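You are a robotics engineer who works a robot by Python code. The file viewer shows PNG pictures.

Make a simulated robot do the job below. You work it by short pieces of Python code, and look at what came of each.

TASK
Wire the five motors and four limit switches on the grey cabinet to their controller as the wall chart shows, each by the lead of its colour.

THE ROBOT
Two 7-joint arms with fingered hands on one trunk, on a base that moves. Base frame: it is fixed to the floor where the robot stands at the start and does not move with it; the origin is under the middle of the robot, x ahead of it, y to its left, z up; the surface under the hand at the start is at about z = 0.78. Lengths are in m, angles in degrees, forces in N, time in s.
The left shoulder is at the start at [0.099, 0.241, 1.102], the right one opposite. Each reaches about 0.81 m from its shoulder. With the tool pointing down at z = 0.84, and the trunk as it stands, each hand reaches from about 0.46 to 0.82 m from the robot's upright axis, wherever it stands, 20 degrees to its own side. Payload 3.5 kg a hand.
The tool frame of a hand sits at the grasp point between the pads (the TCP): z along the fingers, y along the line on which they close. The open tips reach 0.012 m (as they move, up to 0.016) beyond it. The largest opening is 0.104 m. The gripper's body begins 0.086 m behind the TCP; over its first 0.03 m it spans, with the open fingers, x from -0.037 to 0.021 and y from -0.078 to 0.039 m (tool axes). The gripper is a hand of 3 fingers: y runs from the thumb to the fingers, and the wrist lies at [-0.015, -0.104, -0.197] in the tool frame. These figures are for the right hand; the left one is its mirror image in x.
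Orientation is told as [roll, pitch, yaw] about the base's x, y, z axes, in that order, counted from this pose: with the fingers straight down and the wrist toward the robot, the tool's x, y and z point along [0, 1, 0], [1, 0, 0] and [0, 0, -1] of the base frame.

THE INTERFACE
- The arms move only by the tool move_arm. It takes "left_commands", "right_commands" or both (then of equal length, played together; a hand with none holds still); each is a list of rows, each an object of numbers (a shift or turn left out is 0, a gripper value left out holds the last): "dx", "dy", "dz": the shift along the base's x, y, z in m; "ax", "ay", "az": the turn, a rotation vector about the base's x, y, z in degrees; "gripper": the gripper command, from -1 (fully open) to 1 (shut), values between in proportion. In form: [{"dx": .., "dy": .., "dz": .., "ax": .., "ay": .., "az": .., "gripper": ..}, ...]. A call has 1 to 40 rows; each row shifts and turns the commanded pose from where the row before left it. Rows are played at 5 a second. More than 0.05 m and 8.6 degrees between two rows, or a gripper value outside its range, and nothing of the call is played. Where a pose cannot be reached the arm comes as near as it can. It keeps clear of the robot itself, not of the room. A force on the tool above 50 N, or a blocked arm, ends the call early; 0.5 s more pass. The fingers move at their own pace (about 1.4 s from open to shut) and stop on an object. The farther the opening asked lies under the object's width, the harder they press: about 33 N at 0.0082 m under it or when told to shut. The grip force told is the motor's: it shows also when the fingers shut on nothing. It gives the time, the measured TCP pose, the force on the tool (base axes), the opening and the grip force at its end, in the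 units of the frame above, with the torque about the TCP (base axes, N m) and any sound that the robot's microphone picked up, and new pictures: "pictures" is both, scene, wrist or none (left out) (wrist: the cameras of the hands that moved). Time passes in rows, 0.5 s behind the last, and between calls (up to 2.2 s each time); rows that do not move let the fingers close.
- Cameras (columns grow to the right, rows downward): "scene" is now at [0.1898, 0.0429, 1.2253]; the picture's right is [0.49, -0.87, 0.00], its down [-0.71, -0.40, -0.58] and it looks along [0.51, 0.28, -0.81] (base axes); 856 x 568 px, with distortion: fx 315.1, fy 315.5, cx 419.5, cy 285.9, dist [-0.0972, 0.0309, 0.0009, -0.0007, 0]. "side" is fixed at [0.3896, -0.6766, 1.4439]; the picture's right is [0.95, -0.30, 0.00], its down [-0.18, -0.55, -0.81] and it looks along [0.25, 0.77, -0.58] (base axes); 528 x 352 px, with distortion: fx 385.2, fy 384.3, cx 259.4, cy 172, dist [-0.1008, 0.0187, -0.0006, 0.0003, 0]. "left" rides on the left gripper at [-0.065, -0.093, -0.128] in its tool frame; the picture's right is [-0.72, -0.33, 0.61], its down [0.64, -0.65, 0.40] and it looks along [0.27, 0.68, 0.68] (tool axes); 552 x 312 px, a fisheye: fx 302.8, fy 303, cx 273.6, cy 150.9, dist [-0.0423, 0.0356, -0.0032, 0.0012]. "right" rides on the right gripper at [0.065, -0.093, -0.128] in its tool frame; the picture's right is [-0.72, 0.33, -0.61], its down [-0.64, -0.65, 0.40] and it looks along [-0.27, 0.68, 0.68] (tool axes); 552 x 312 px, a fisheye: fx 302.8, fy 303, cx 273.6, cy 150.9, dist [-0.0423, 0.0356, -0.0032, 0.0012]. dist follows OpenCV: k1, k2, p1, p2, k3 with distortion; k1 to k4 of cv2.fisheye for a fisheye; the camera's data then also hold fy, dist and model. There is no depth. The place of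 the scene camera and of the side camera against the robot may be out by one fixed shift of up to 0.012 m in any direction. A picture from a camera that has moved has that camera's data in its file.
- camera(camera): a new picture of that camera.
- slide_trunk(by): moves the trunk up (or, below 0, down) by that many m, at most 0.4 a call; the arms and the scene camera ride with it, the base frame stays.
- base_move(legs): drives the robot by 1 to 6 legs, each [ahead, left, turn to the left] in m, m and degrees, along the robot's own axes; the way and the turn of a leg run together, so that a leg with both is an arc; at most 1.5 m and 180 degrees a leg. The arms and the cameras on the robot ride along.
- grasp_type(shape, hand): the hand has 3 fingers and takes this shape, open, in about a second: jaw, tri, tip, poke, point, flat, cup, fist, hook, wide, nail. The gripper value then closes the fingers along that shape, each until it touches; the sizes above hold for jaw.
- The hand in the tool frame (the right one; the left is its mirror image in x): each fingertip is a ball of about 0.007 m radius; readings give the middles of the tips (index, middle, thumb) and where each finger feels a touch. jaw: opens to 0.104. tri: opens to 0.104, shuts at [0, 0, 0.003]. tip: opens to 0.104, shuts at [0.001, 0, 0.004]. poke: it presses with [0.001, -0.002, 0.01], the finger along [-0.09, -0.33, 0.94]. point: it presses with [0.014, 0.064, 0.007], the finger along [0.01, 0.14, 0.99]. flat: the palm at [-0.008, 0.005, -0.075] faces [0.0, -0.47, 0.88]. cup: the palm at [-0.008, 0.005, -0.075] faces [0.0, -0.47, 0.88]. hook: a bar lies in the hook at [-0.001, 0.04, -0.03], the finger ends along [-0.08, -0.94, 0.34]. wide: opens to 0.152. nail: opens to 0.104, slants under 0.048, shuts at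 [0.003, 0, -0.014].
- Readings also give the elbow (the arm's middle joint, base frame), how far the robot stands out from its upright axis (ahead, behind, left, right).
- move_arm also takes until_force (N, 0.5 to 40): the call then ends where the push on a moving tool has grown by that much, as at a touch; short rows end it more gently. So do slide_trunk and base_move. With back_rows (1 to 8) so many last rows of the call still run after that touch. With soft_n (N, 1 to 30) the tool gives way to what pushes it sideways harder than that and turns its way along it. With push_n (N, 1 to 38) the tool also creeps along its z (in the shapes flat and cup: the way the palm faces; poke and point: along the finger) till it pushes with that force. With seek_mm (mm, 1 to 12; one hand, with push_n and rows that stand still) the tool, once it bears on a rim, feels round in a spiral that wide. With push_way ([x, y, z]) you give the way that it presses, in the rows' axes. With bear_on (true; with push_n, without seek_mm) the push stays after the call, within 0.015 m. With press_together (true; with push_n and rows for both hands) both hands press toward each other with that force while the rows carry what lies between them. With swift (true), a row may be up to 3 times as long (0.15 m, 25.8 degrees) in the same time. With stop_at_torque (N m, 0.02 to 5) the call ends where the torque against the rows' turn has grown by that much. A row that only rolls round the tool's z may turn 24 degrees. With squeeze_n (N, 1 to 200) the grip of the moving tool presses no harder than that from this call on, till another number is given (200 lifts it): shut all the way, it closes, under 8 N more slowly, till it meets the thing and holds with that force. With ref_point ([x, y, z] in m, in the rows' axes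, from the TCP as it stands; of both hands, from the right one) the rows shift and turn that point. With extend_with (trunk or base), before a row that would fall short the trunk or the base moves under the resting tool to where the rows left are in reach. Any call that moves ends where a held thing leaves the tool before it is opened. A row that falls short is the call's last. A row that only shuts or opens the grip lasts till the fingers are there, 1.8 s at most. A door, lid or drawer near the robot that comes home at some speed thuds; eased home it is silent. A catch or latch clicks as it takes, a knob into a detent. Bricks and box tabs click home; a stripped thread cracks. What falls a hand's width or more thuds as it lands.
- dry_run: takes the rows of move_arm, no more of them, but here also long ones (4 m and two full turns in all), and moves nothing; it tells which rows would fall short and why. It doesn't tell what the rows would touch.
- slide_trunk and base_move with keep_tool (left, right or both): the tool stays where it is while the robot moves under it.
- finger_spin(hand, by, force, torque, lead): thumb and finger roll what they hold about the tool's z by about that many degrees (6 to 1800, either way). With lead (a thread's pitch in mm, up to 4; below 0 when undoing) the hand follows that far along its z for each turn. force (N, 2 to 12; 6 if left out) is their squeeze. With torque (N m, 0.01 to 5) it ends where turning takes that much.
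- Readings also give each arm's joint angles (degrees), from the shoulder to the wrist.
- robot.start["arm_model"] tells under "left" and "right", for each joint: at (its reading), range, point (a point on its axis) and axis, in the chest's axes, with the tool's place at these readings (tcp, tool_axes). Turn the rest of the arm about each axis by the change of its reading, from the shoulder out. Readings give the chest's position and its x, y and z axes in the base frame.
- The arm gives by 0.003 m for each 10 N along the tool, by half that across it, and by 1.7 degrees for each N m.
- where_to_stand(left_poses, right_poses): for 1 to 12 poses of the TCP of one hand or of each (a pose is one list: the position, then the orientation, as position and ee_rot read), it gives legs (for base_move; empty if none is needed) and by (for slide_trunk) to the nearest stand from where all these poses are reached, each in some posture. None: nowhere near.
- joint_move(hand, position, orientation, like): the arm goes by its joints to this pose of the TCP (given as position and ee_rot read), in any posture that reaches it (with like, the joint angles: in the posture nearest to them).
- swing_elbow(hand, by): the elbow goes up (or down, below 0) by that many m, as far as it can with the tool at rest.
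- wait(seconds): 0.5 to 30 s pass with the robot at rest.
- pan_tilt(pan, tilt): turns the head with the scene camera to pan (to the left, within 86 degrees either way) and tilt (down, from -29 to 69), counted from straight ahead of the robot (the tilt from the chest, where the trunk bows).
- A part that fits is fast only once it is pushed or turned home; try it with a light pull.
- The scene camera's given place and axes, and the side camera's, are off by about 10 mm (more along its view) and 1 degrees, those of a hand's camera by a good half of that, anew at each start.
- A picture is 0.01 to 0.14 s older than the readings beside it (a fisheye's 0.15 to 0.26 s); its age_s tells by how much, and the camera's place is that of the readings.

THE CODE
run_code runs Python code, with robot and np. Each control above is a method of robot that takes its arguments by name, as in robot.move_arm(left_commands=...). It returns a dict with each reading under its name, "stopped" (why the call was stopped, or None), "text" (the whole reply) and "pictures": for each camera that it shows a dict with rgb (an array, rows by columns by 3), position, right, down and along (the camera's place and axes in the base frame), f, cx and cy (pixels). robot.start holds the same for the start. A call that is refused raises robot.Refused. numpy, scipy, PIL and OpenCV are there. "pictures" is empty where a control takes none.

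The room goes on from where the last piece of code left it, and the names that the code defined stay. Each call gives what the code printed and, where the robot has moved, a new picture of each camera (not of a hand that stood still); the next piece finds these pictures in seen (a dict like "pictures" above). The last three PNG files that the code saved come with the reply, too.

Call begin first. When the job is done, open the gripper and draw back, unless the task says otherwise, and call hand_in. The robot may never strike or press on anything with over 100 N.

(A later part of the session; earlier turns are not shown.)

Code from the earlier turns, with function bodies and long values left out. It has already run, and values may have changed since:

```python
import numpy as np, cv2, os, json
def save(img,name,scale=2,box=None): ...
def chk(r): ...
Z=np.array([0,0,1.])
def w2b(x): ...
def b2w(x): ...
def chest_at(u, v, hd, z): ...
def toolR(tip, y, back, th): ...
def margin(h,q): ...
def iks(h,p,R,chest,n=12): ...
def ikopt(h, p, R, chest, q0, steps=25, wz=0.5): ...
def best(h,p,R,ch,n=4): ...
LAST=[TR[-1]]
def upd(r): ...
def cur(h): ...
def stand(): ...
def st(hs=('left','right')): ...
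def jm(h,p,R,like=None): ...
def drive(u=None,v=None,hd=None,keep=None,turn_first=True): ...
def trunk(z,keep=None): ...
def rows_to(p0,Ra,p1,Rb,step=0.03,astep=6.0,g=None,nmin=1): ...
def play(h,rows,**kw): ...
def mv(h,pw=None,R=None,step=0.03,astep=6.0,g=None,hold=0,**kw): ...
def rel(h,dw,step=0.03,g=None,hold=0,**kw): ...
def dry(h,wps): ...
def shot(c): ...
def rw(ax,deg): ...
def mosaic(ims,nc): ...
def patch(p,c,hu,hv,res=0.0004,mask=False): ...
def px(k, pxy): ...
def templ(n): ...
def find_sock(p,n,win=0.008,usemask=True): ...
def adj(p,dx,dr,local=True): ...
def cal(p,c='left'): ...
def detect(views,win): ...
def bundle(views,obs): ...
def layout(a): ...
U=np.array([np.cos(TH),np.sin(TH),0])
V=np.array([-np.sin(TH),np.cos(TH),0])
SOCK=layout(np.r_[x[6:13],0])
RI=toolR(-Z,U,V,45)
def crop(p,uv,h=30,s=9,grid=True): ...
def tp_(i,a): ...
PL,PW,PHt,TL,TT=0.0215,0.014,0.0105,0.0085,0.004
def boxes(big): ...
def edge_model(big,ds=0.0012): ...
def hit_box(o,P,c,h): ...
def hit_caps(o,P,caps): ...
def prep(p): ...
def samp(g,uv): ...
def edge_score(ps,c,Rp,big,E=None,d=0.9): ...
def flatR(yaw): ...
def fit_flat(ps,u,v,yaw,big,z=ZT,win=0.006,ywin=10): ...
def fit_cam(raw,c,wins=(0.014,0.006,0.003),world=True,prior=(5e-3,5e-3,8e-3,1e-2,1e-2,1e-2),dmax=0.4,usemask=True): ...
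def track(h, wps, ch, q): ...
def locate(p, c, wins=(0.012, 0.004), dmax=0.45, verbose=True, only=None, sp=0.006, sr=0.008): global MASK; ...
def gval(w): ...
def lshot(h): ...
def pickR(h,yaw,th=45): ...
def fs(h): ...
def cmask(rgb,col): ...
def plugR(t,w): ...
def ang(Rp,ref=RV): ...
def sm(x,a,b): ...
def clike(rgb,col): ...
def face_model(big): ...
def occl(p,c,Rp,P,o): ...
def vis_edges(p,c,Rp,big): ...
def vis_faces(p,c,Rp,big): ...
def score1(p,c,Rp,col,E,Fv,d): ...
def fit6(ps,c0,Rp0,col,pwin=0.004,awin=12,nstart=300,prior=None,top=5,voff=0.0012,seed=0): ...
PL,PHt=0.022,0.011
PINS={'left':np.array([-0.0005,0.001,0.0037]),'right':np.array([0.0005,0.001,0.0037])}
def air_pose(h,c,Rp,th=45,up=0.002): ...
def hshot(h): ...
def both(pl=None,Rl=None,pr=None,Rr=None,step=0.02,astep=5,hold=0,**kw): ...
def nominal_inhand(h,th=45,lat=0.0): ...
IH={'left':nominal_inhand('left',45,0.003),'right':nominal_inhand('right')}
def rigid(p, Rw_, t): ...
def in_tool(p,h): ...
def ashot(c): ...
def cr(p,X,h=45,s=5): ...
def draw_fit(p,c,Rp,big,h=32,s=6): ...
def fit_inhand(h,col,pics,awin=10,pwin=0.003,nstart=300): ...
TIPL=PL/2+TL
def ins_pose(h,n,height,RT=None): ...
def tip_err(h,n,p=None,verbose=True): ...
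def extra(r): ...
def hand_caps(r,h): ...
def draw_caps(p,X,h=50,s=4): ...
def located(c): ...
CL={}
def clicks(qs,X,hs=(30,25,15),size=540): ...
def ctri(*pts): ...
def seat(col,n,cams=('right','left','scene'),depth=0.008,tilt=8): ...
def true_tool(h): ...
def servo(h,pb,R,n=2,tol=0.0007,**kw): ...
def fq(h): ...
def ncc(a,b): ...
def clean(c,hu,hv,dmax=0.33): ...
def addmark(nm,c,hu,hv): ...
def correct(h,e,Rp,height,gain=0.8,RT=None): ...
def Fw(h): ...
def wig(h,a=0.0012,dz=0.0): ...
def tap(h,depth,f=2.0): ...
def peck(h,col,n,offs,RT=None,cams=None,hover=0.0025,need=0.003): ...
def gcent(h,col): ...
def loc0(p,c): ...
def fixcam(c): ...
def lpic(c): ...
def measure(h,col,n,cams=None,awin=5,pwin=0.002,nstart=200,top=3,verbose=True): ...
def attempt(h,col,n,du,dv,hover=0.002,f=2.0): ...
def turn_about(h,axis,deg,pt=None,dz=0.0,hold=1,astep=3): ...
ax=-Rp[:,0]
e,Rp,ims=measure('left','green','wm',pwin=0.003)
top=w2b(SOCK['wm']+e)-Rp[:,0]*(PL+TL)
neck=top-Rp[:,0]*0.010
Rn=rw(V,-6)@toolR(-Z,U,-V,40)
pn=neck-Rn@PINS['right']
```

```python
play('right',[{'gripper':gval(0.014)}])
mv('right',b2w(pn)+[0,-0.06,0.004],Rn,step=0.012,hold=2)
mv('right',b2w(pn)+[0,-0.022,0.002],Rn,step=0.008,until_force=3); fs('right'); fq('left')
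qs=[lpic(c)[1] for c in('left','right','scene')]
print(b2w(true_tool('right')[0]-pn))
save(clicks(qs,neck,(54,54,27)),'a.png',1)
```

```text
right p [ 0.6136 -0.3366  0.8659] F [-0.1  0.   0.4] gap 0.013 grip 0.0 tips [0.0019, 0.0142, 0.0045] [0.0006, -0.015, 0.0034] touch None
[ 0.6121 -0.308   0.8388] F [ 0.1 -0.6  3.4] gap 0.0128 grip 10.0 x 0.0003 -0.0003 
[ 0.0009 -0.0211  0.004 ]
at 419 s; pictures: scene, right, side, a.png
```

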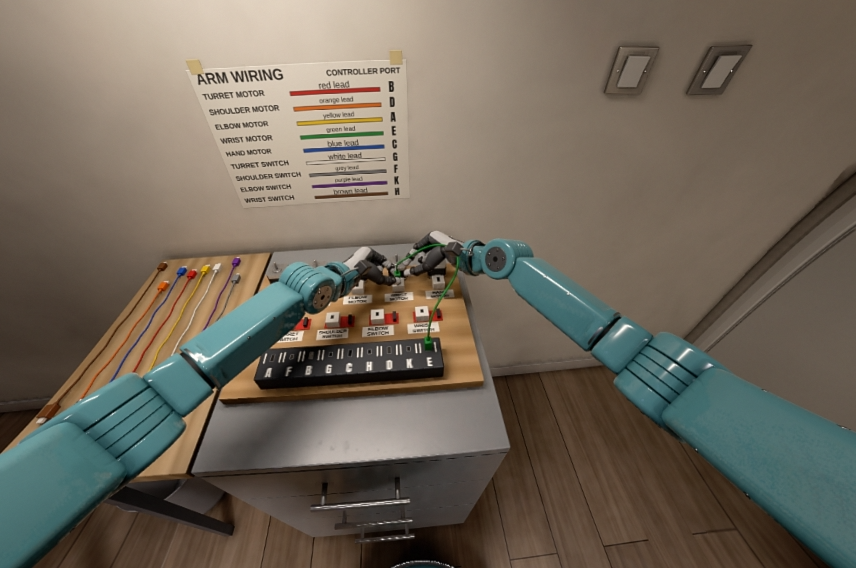

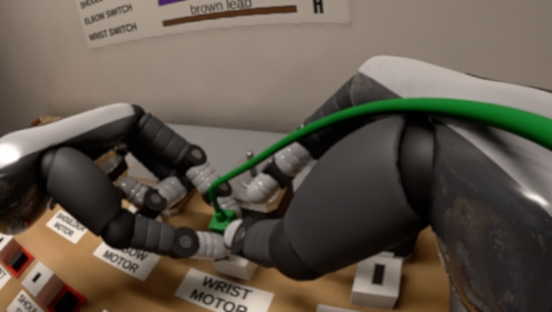

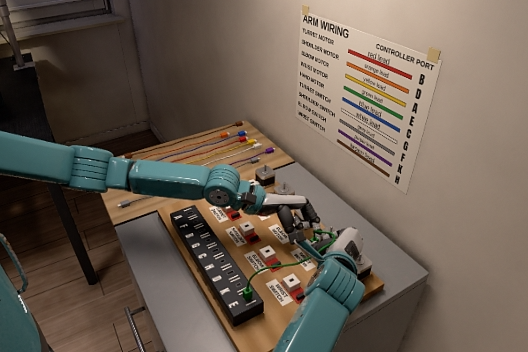

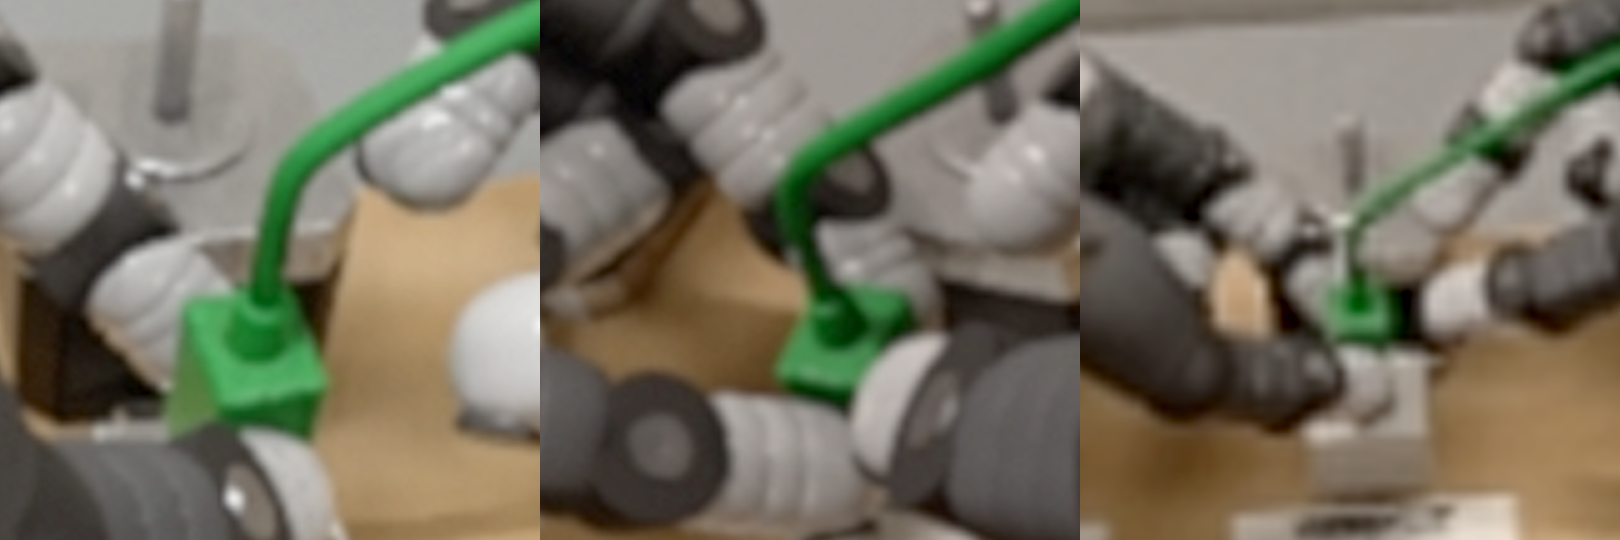

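```python
rel('right',(-0.001,0.021,-0.002),step=0.003,until_force=2.5); fs('right'); fq('left')
qs=[lpic(c)[1] for c in('left','right','scene')]
print(b2w(true_tool('right')[0]-pn))
save(clicks(qs,neck,(45,45,18)),'a.png',1)
```

```text
right p [ 0.6108 -0.3164  0.8629] F [ 0.4 -0.8  0.6] gap 0.013 grip 0.1 tips [0.0019, 0.0142, 0.0045] [0.0006, -0.015, 0.0034] touch [None, None, [0.0041, -0.0175, 0.0125]]
[ 0.6121 -0.3079  0.8388] F [-0.5  1.2  2.8] gap 0.0128 grip 10.2 x 0.0003 -0.0003 
[-0.0001  0.001   0.001 ]
at 421 s; pictures: scene, right, side, a.png
```

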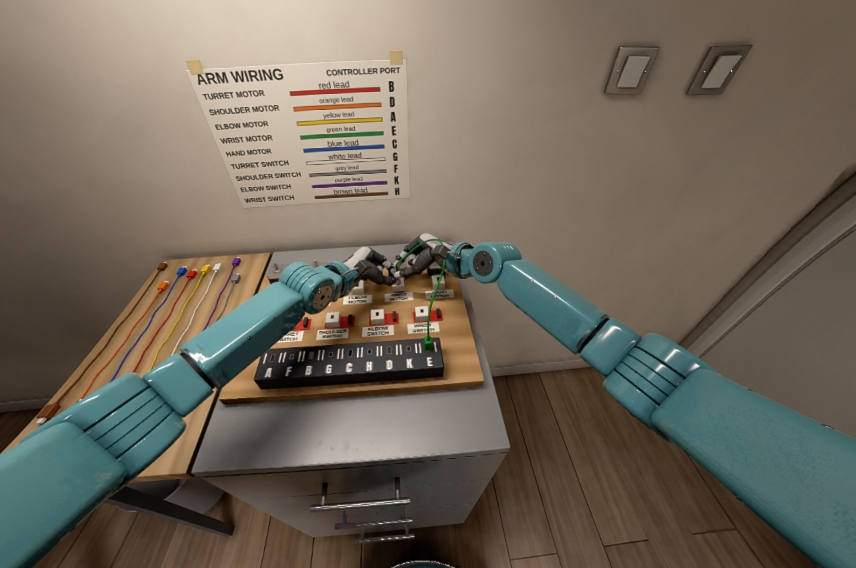

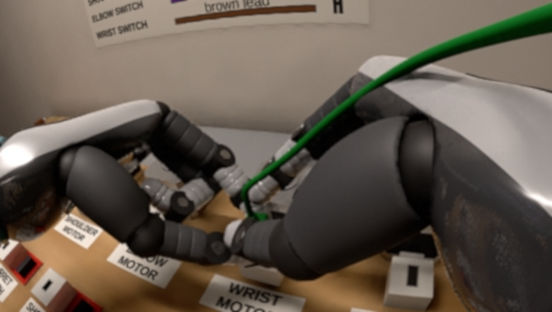

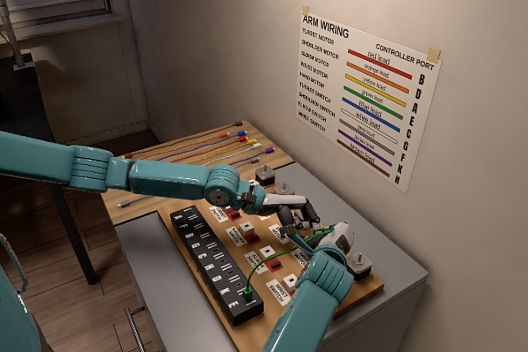

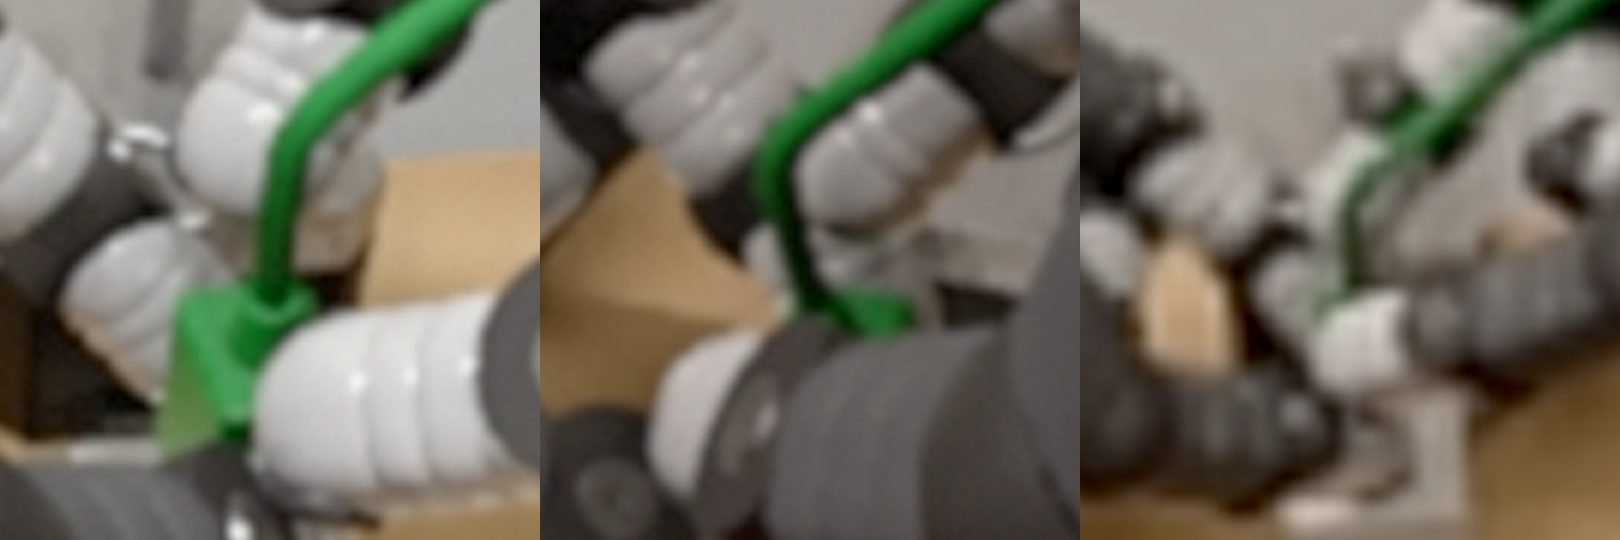

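```python
play('right',[{'gripper':1.0},{'dx':0.},{'dx':0.}],squeeze_n=6); fs('right'); fq('left')
qs=[lpic(c)[1] for c in('left','right','scene')]
save(clicks(qs,neck,(45,45,18)),'a.png',1)
```

```text
right p [ 0.6103 -0.3154  0.8637] F [-0.1 -0.4  0.8] gap 0.0 grip 3.1 tips [0.0011, 0.0051, 0.0047] [-0.0005, -0.0064, 0.0038] touch [[-0.0026, 0.0032, 0.008], None, None]
[ 0.6119 -0.3077  0.8386] F [-0.1  0.7  3.2] gap 0.0129 grip 10.5 x 0.0003 0.0012
at 423 s; pictures: scene, right, side, a.png
```

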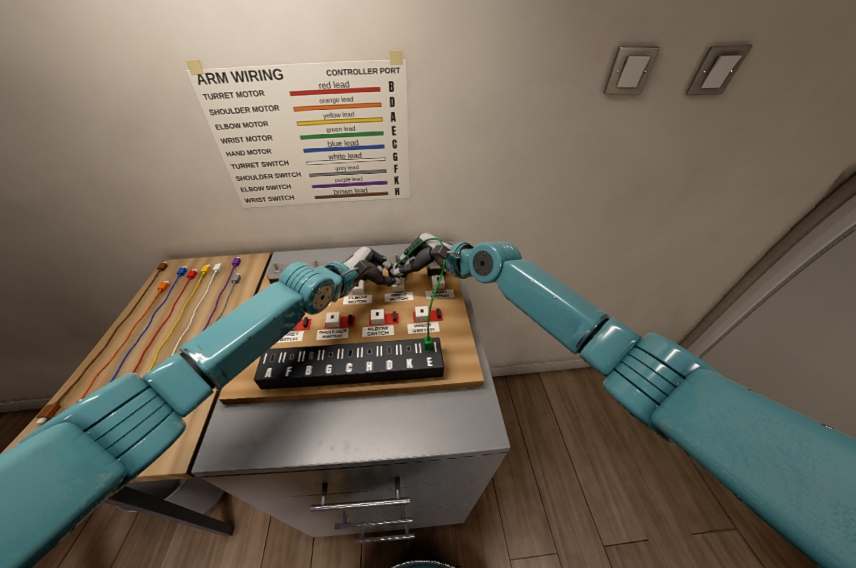

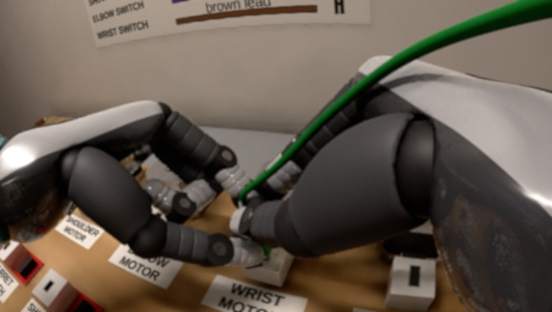

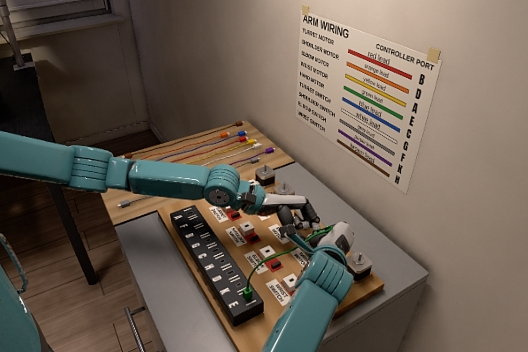

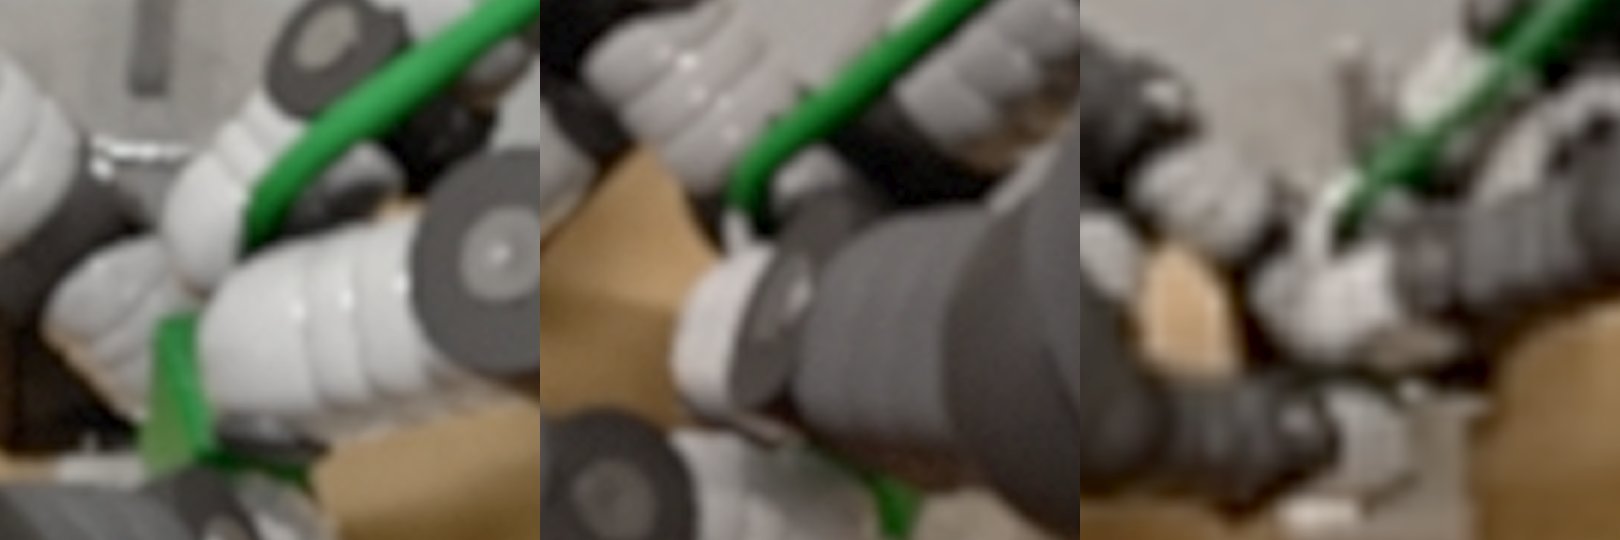

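```python
play('left',[{'gripper':1.0},{'dx':0.},{'dx':0.}],squeeze_n=1.5); fs('left'); fs('right')
for i in range(7):
    rel('right',(0.0002,0,-0.001),hold=3); print('R',b2w(LAST[0]['right_position']),Fw('right').round(1),LAST[0]['right_finger_gap'],LAST[0].get('right_touch'),'L',Fw('left').round(1),LAST[0]['left_finger_gap'],extra(LAST[0]))
    if Fw('right')[2]>4.5: break
qs=[lpic(c)[1] for c in('left','right','scene')]
save(clicks(qs,neck-0.01*Z,(45,45,18)),'a.png',1)
```

```text
left p [ 0.6122 -0.3073  0.8385] F [0.2 1.3 3. ] gap 0.011 grip 1.8 tips [-0.0004, 0.0139, 0.0037] [0.0007, -0.0125, 0.0025] touch [[0.0001, 0.0094, 0.0046], None, [-0.0003, -0.0057, 0.0024]]
right p [ 0.6105 -0.3155  0.8635] F [-0.5 -0.5  0.7] gap 0.0 grip 2.9 tips [0.0017, 0.0059, 0.0047] [-0.0005, -0.0064, 0.0038] touch [[-0.0028, 0.0043, 0.0087], None, None]
R [ 0.6119 -0.317   0.8629] [-0.8 -0.2  1.8] 0.0 [[-0.0034, 0.0027, 0.0092], None, None] L [0.2 1.  3.1] 0.0106 []
R [ 0.6109 -0.317   0.8617] [-1.  -0.6  3.4] 0.0 [[-0.0021, 0.0027, 0.0076], None, [-0.0017, -0.0012, 0.0075]] L [0.6 0.8 2.9] 0.0106 []
R [ 0.6114 -0.3169  0.8617] [-2.3 -0.2  5.1] 0.0 [[-0.0028, 0.0036, 0.0081], None, [-0.0033, -0.0011, 0.0081]] L [1.2 1.1 2.8] 0.0106 []
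at 427 s; pictures: scene, side, a.png
```

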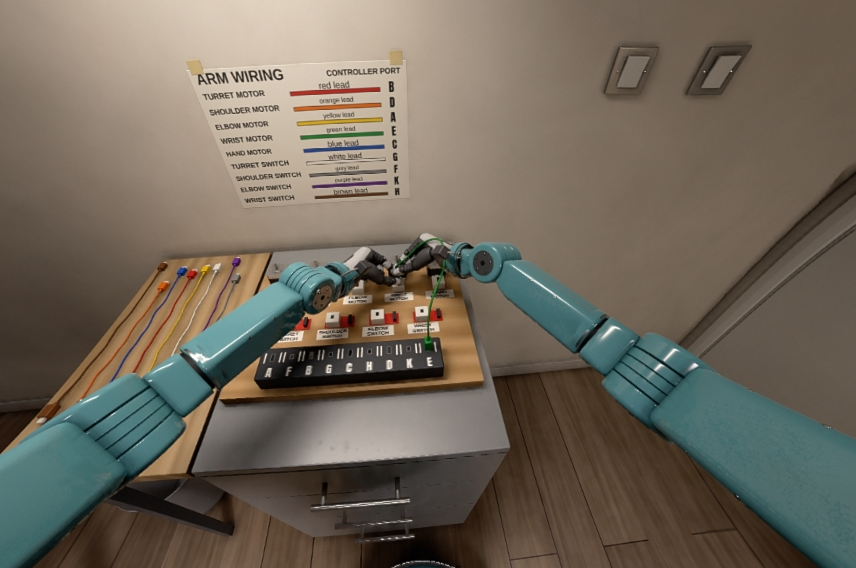

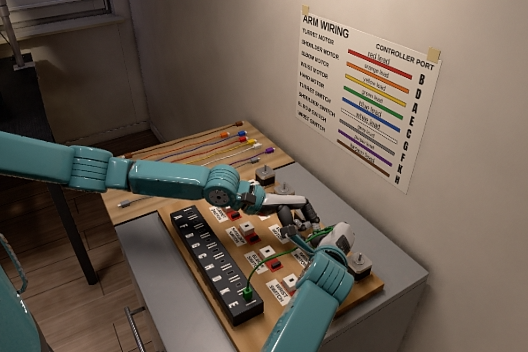

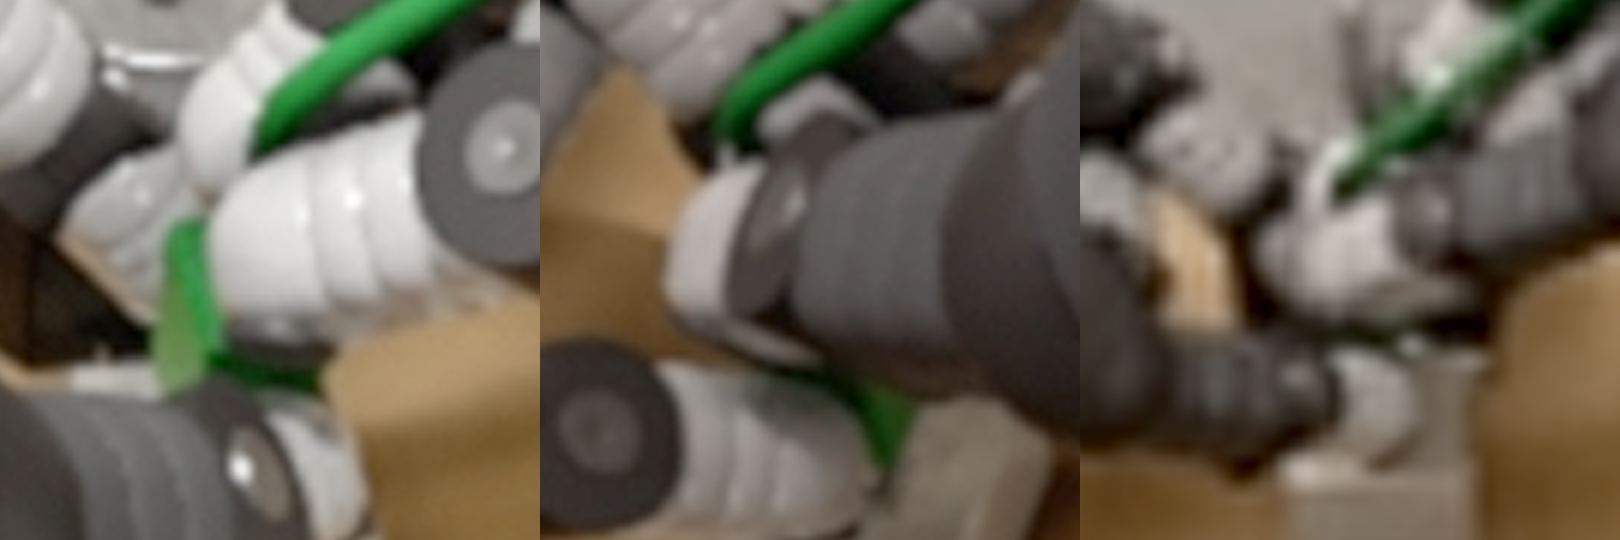

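```python
d=w2b([-0.0015,0.001,0.0015]); play('left',[dict(dx=float(d[0]),dy=float(d[1]),dz=float(d[2]),gripper=gval(0.019)),{'dx':0.},{'dx':0.},{'dx':0.}],squeeze_n=10); fs('left'); print(Fw('right'))
rel('left',(0,0.024,0.004),step=0.004,hold=1); fs('left'); print(Fw('right'))
mv('left',(0.60,-0.235,0.875),toolR(-Z,U,V,38),step=0.012,hold=3)
c,Rp,ims=seat('green','wm',cams=('left','scene'),depth=0.003,tilt=10); fs('right')
save(np.hstack([clicks(CL['qs'],neck-0.02*Z,(36,18))]),'a.png',1); save(np.hstack(ims),'b.png',1)
```

```text
left p [ 0.6108 -0.3085  0.8395] F [-1.3 -1.   0.5] gap 0.0194 grip 0.0 tips [0.0005, 0.0166, 0.0028] [0.0006, -0.0162, 0.0023] touch [[0.0007, 0.0215, -0.001], None, None]
[-1.5959  0.1594  4.73  ]
left p [ 0.61   -0.2824  0.8444] F [ 0.5  0.2 -0.2] gap 0.0185 grip 0.1 tips [-0.0013, 0.017, 0.0051] [-0.0003, -0.0182, 0.0032] touch None
[-0.6872  0.5724  4.5   ]
green wm top mm [-2.7  3.6 28.2] ang [-8.1 -5.4  9.7] score [0.223, 0.223, 0.221]
right p [ 0.6107 -0.3163  0.8621] F [-0.1  0.6  4.7] gap 0.0 grip 4.6 tips [0.0017, 0.0051, 0.0038] [0.0003, -0.0066, 0.0043] touch [[-0.0025, 0.0041, 0.008], None, [-0.0023, -0.0003, 0.0082]]
at 432 s; pictures: scene, left, side, a.png, b.png
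```

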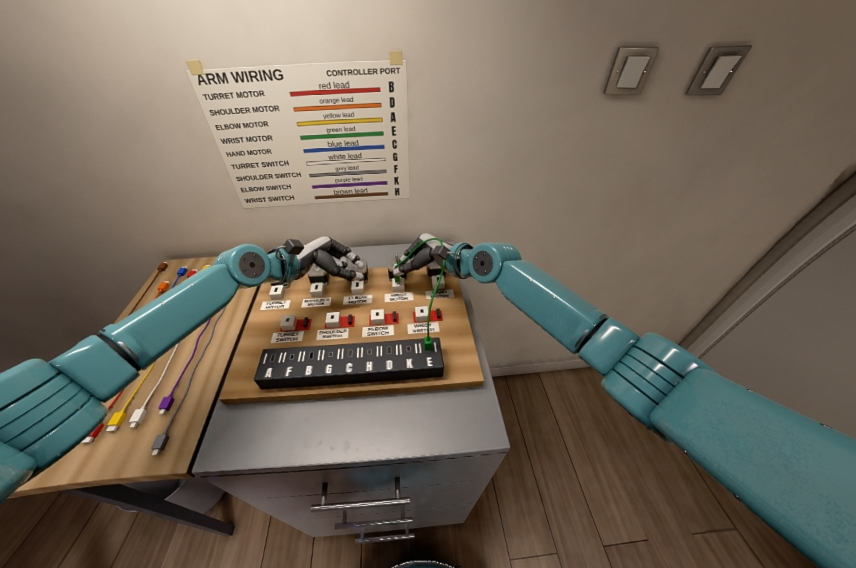

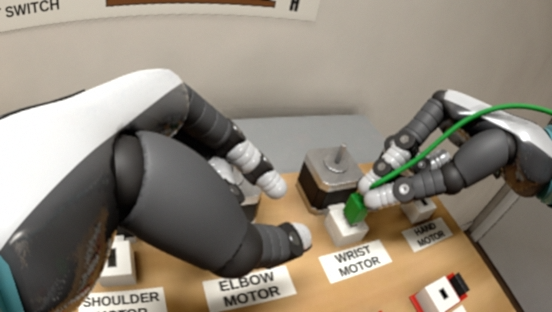

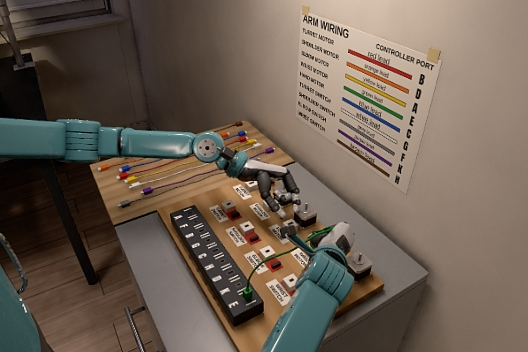

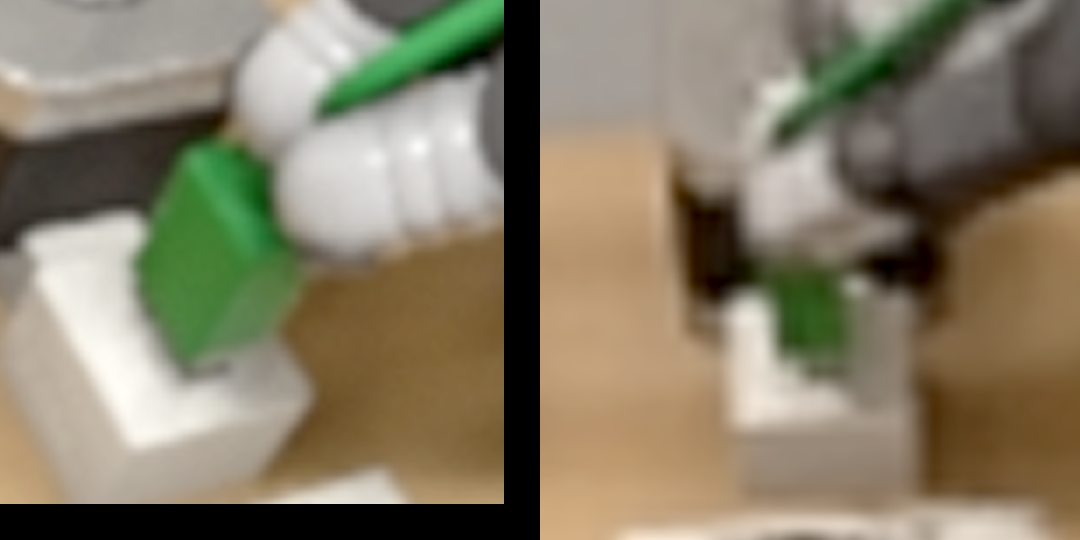

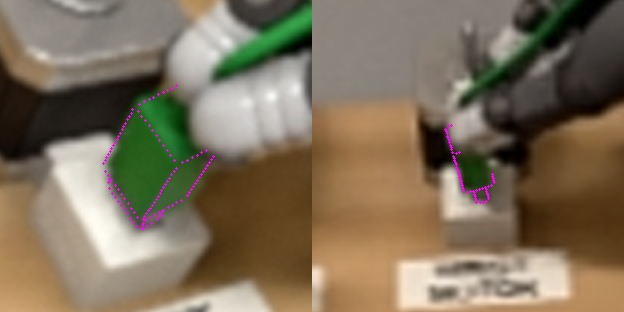

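```python
rel('right',(0.002,-0.002,0.0005),step=0.001,hold=3); fq('right')
rel('right',(0.0015,-0.002,0.0005),step=0.001,hold=3); fq('right')
tp,tR=cur('right'); turn_about('right',Z,-10,pt=tR@PINS['right'],hold=3); fq('right')
c,Rp,ims=seat('green','wm',cams=('left','scene'),depth=0.003,tilt=10); fs('right')
save(np.hstack([clicks(CL['qs'],neck-0.02*Z,(36,18))]),'a.png',1)
```

```text
[ 0.6134 -0.3191  0.8615] F [-0.2  0.1  3.4] gap 0.0 grip 5.9 x 0.0019 0.0003 
[ 0.6148 -0.3207  0.8625] F [-0.3  0.2  3.4] gap 0.0 grip 6.2 x 0.0019 0.0003 
[ 0.615  -0.321   0.8621] F [0.  0.2 2.5] gap 0.0 grip 6.0 x 0.0019 0.0003 
green wm top mm [ 1.1  0.  28.2] ang [-1.2  1.4  9.8] score [0.254, 0.251, 0.251]
right p [ 0.615  -0.321   0.8621] F [0.  0.2 2.5] gap 0.0 grip 6.0 tips [0.0019, 0.0042, 0.0038] [0.0003, -0.0066, 0.0043] touch None
at 436 s; pictures: scene, right, side, a.png
```

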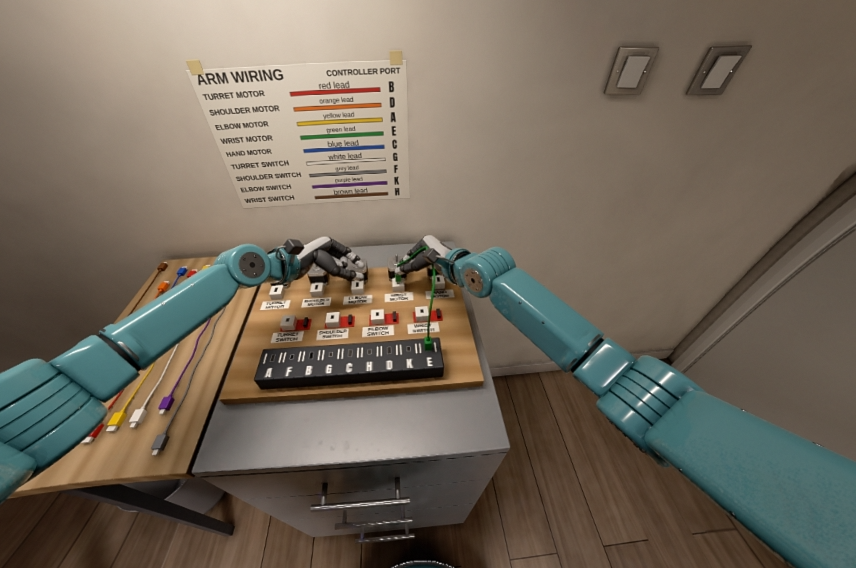

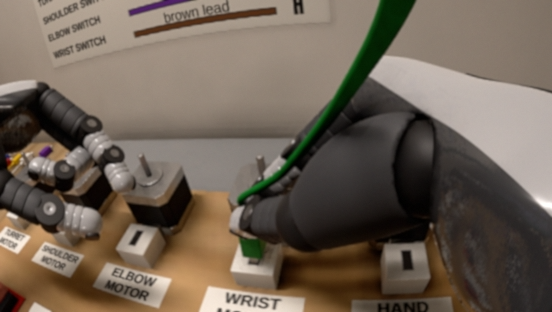

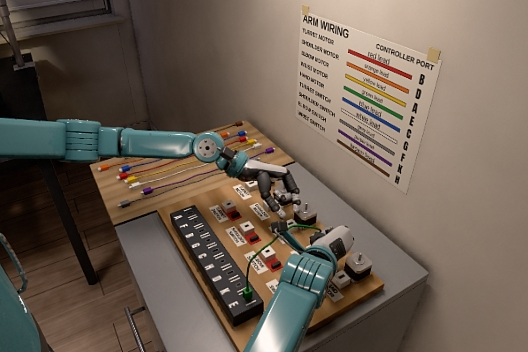

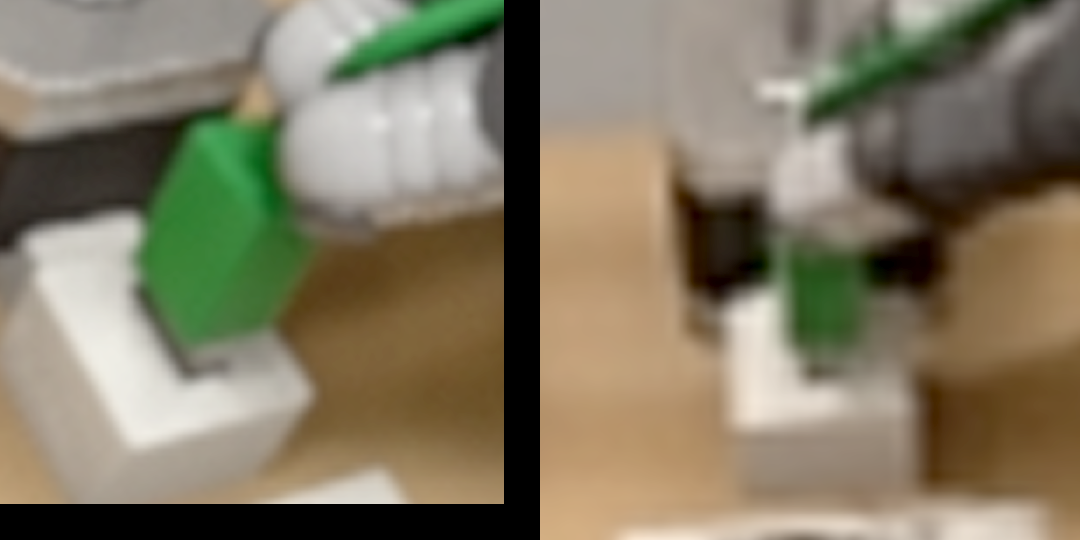

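```python
def circle(h,a,n=8,dz=0.0,turns=1):
    pts=[(0,0)]+[(a*np.cos(t),a*np.sin(t)) for t in np.linspace(0,2*np.pi*turns,n*turns+1)]+[(0,0)]; rows=[]
    for (u0,v0),(u1,v1) in zip(pts[:-1],pts[1:]):
        d=w2b([u1-u0,v1-v0,dz/(len(pts)-1)]); rows.append(dict(dx=float(d[0]),dy=float(d[1]),dz=float(d[2])))
    return play(h,rows+[{'dx':0.}]*3)
rel('right',(-0.001,0,-0.001),hold=3); fq('right')
for i in range(4):
    circle('right',0.0028,dz=-0.001 if Fw('right')[2]<4.5 else 0); fq('right')
c,Rp,ims=seat('green','wm',cams=('left','right','scene'),depth=0.003,tilt=10); fs('right')
save(np.hstack([clicks(CL['qs'],neck-0.02*Z,(36,36,18))]),'a.png',1)
```

```text
[ 0.6149 -0.321   0.8619] F [-0.1  0.   3.5] gap 0.0 grip 6.5 x 0.0019 0.0003 
[ 0.6137 -0.3212  0.8613] F [-0.1  0.4  4.4] gap 0.0 grip 6.3 x 0.0011 0.001 
[ 0.6152 -0.3207  0.8598] F [ 0.4 -0.1  5.3] gap 0.0 grip 5.2 x 0.0011 0.001 
[ 0.6135 -0.3209  0.8612] F [0.1 0.4 4.4] gap 0.0 grip 5.9 x 0.0011 0.001 
[ 0.6129 -0.3198  0.8601] F [ 0.5 -0.3  5.4] gap 0.0 grip 5.0 x 0.0013 0.001 
green wm top mm [ 0.4  1.6 26.5] ang [-5.1  1.2 10. ] score [0.169, 0.168, 0.163]
right p [ 0.6129 -0.3198  0.8601] F [ 0.5 -0.3  5.4] gap 0.0 grip 5.0 tips [0.0013, 0.004, 0.0033] [0.001, -0.005, 0.0047] touch [[-0.0006, 0.0016, 0.007], None, [0.0013, 0.0003, 0.0077]]
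at 449 s; pictures: scene, side, a.png
```

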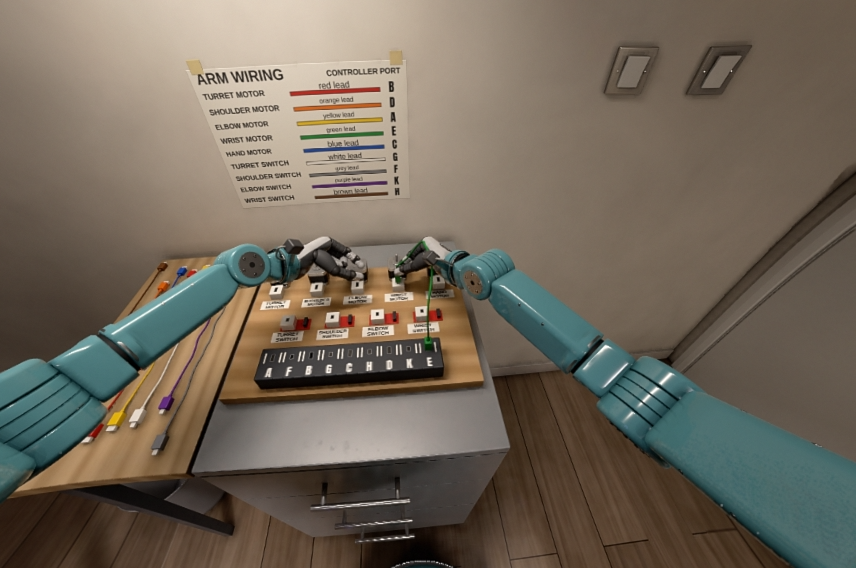

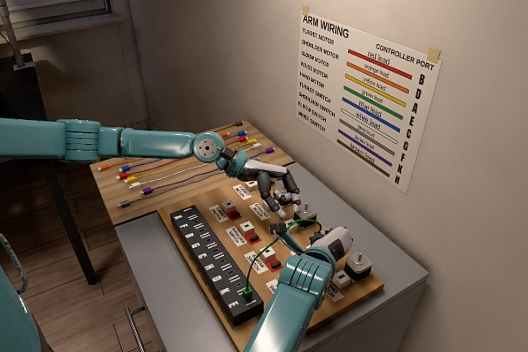

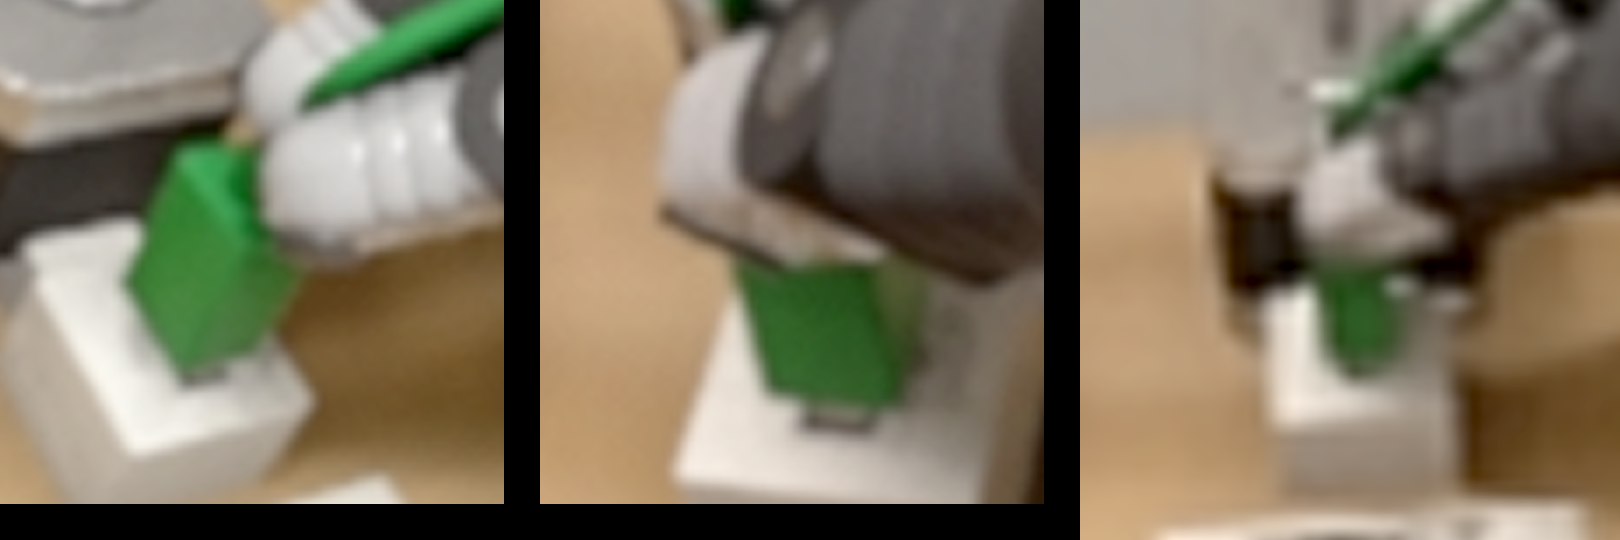

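```python
rel('right',(0,-0.001,0.005),step=0.002,hold=2); fq('right')
play('right',[{'gripper':gval(0.02)},{'dx':0.}])
rel('right',(0,-0.03,0.004),step=0.006,hold=3)
c,Rp,ims=seat('green','wm',cams=('left','right','scene'),depth=0.004,tilt=10)
save(np.hstack(ims),'a.png',1.3)
```

```text
[ 0.6127 -0.3205  0.8601] F [-0.3  0.1  0.6] gap 0.0 grip 6.1 x 0.0013 0.0012 
green wm top mm [-1.1 -0.1 24.5] ang [-0.8 -2.8  6.1] score [0.254, 0.254, 0.253]
at 453 s; pictures: scene, right, side, a.png
```

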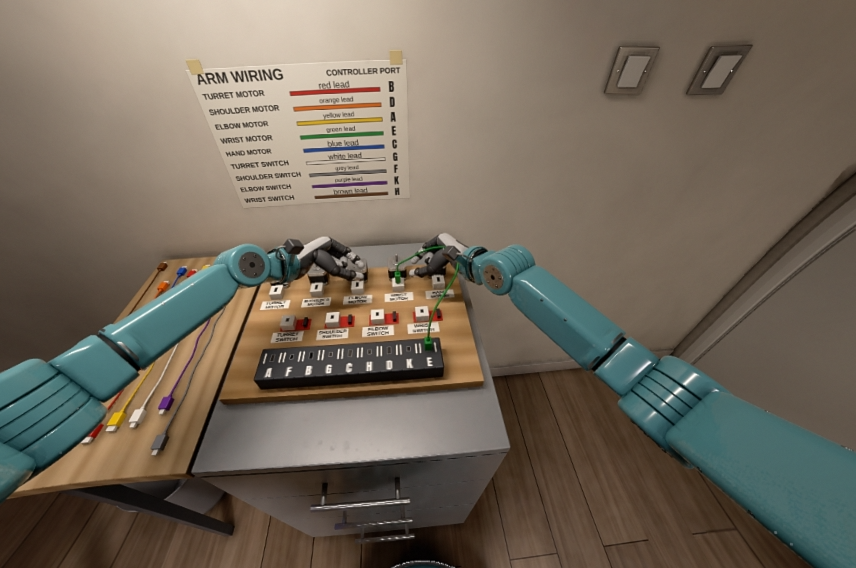

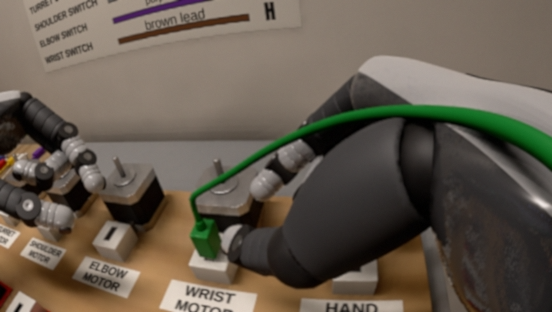

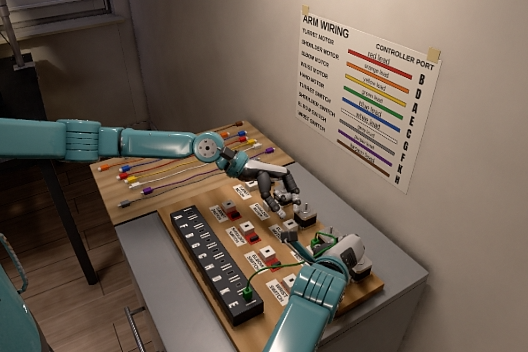

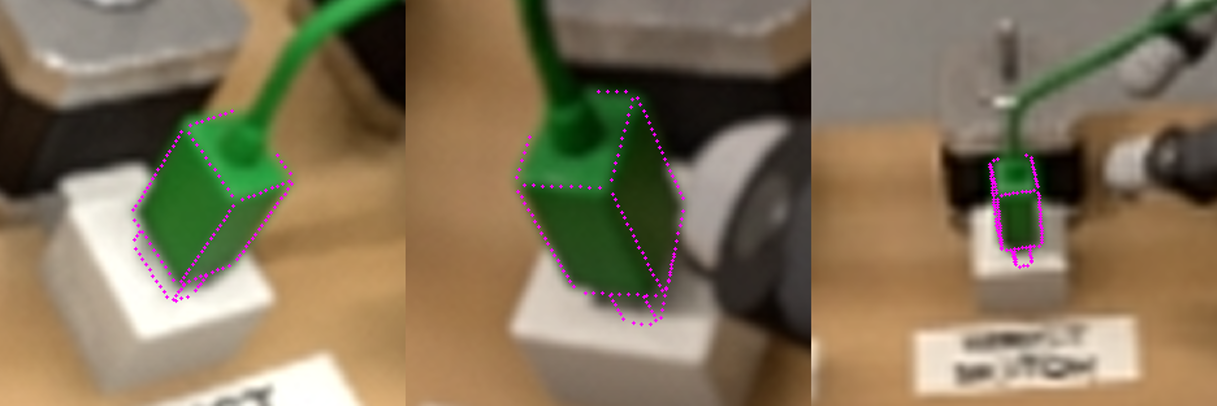

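```python
rel('right',(0,-0.04,0.012),step=0.01)
SG={'left':1,'right':-1}
def push_home(h,fmax=17,nmax=20,comp=0.00015,verbose=True):
    snapped=False; log=[]
    for i in range(nmax):
        F=Fw(h); r=rel(h,(0,SG[h]*comp,-0.002 if (F[2]<5 and i) else -0.001),hold=3); F=Fw(h); log.append(round(float(F[2]),1))
        ex=extra(r)
        if ex: log.append(ex)
        if any('snap' in a or 'click' in a for a in ex): snapped=True; break
        if F[2]>fmax: break
    print('push',log); fq(h); return snapped
top=c-Rp[:,0]*PL/2
Rn=RI; pn=top+0.0052*Z-Rn@PINS['left']
play('left',[{'gripper':gval(0.016)}])
mv('left',b2w(pn)+[0,0.02,0.004],Rn,step=0.012,hold=2)
servo('left',pn+0.002*Z,Rn,2); print(b2w(true_tool('left')[0]-pn),Fw('left'))
play('left',[{'gripper':1.0},{'dx':0.},{'dx':0.}],squeeze_n=12); fs('left')
sn=push_home('left'); fs('left')
qs=[lpic(c)[1] for c in('left','right','scene')]
save(clicks(qs,top,(36,36,18)),'a.png',0.8)
```

```text
[ 0.0016 -0.0015  0.0027] [ 0.2279 -0.1666  0.02  ]
left p [ 0.6138 -0.3139  0.8558] F [0.3 0.1 0.6] gap 0.0 grip 6.0 tips [-0.002, 0.0026, 0.004] [0.0023, -0.008, 0.0042] touch [[0.0036, 0.0015, 0.0045], None, [0.0042, -0.0031, 0.0044]]
push [1.0, 4.9, 6.6, 7.7, 8.8, 9.7, ['heard: snap']]
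[ 0.6145 -0.313   0.853 ] F [-1.6 -0.5  9.7] gap 0.0 grip 11.7 x -0.0021 0.0011 ['heard: snap']
left p [ 0.6145 -0.313   0.853 ] F [-1.6 -0.5  9.7] gap 0.0 grip 11.7 tips [-0.0021, 0.0022, 0.0035] [0.0011, -0.0072, 0.0038] touch [[0.0032, 0.0015, 0.0026], None, [0.0034, -0.0054, 0.0047]] heard:snap
at 466 s; pictures: scene, right, left, side, a.png
```

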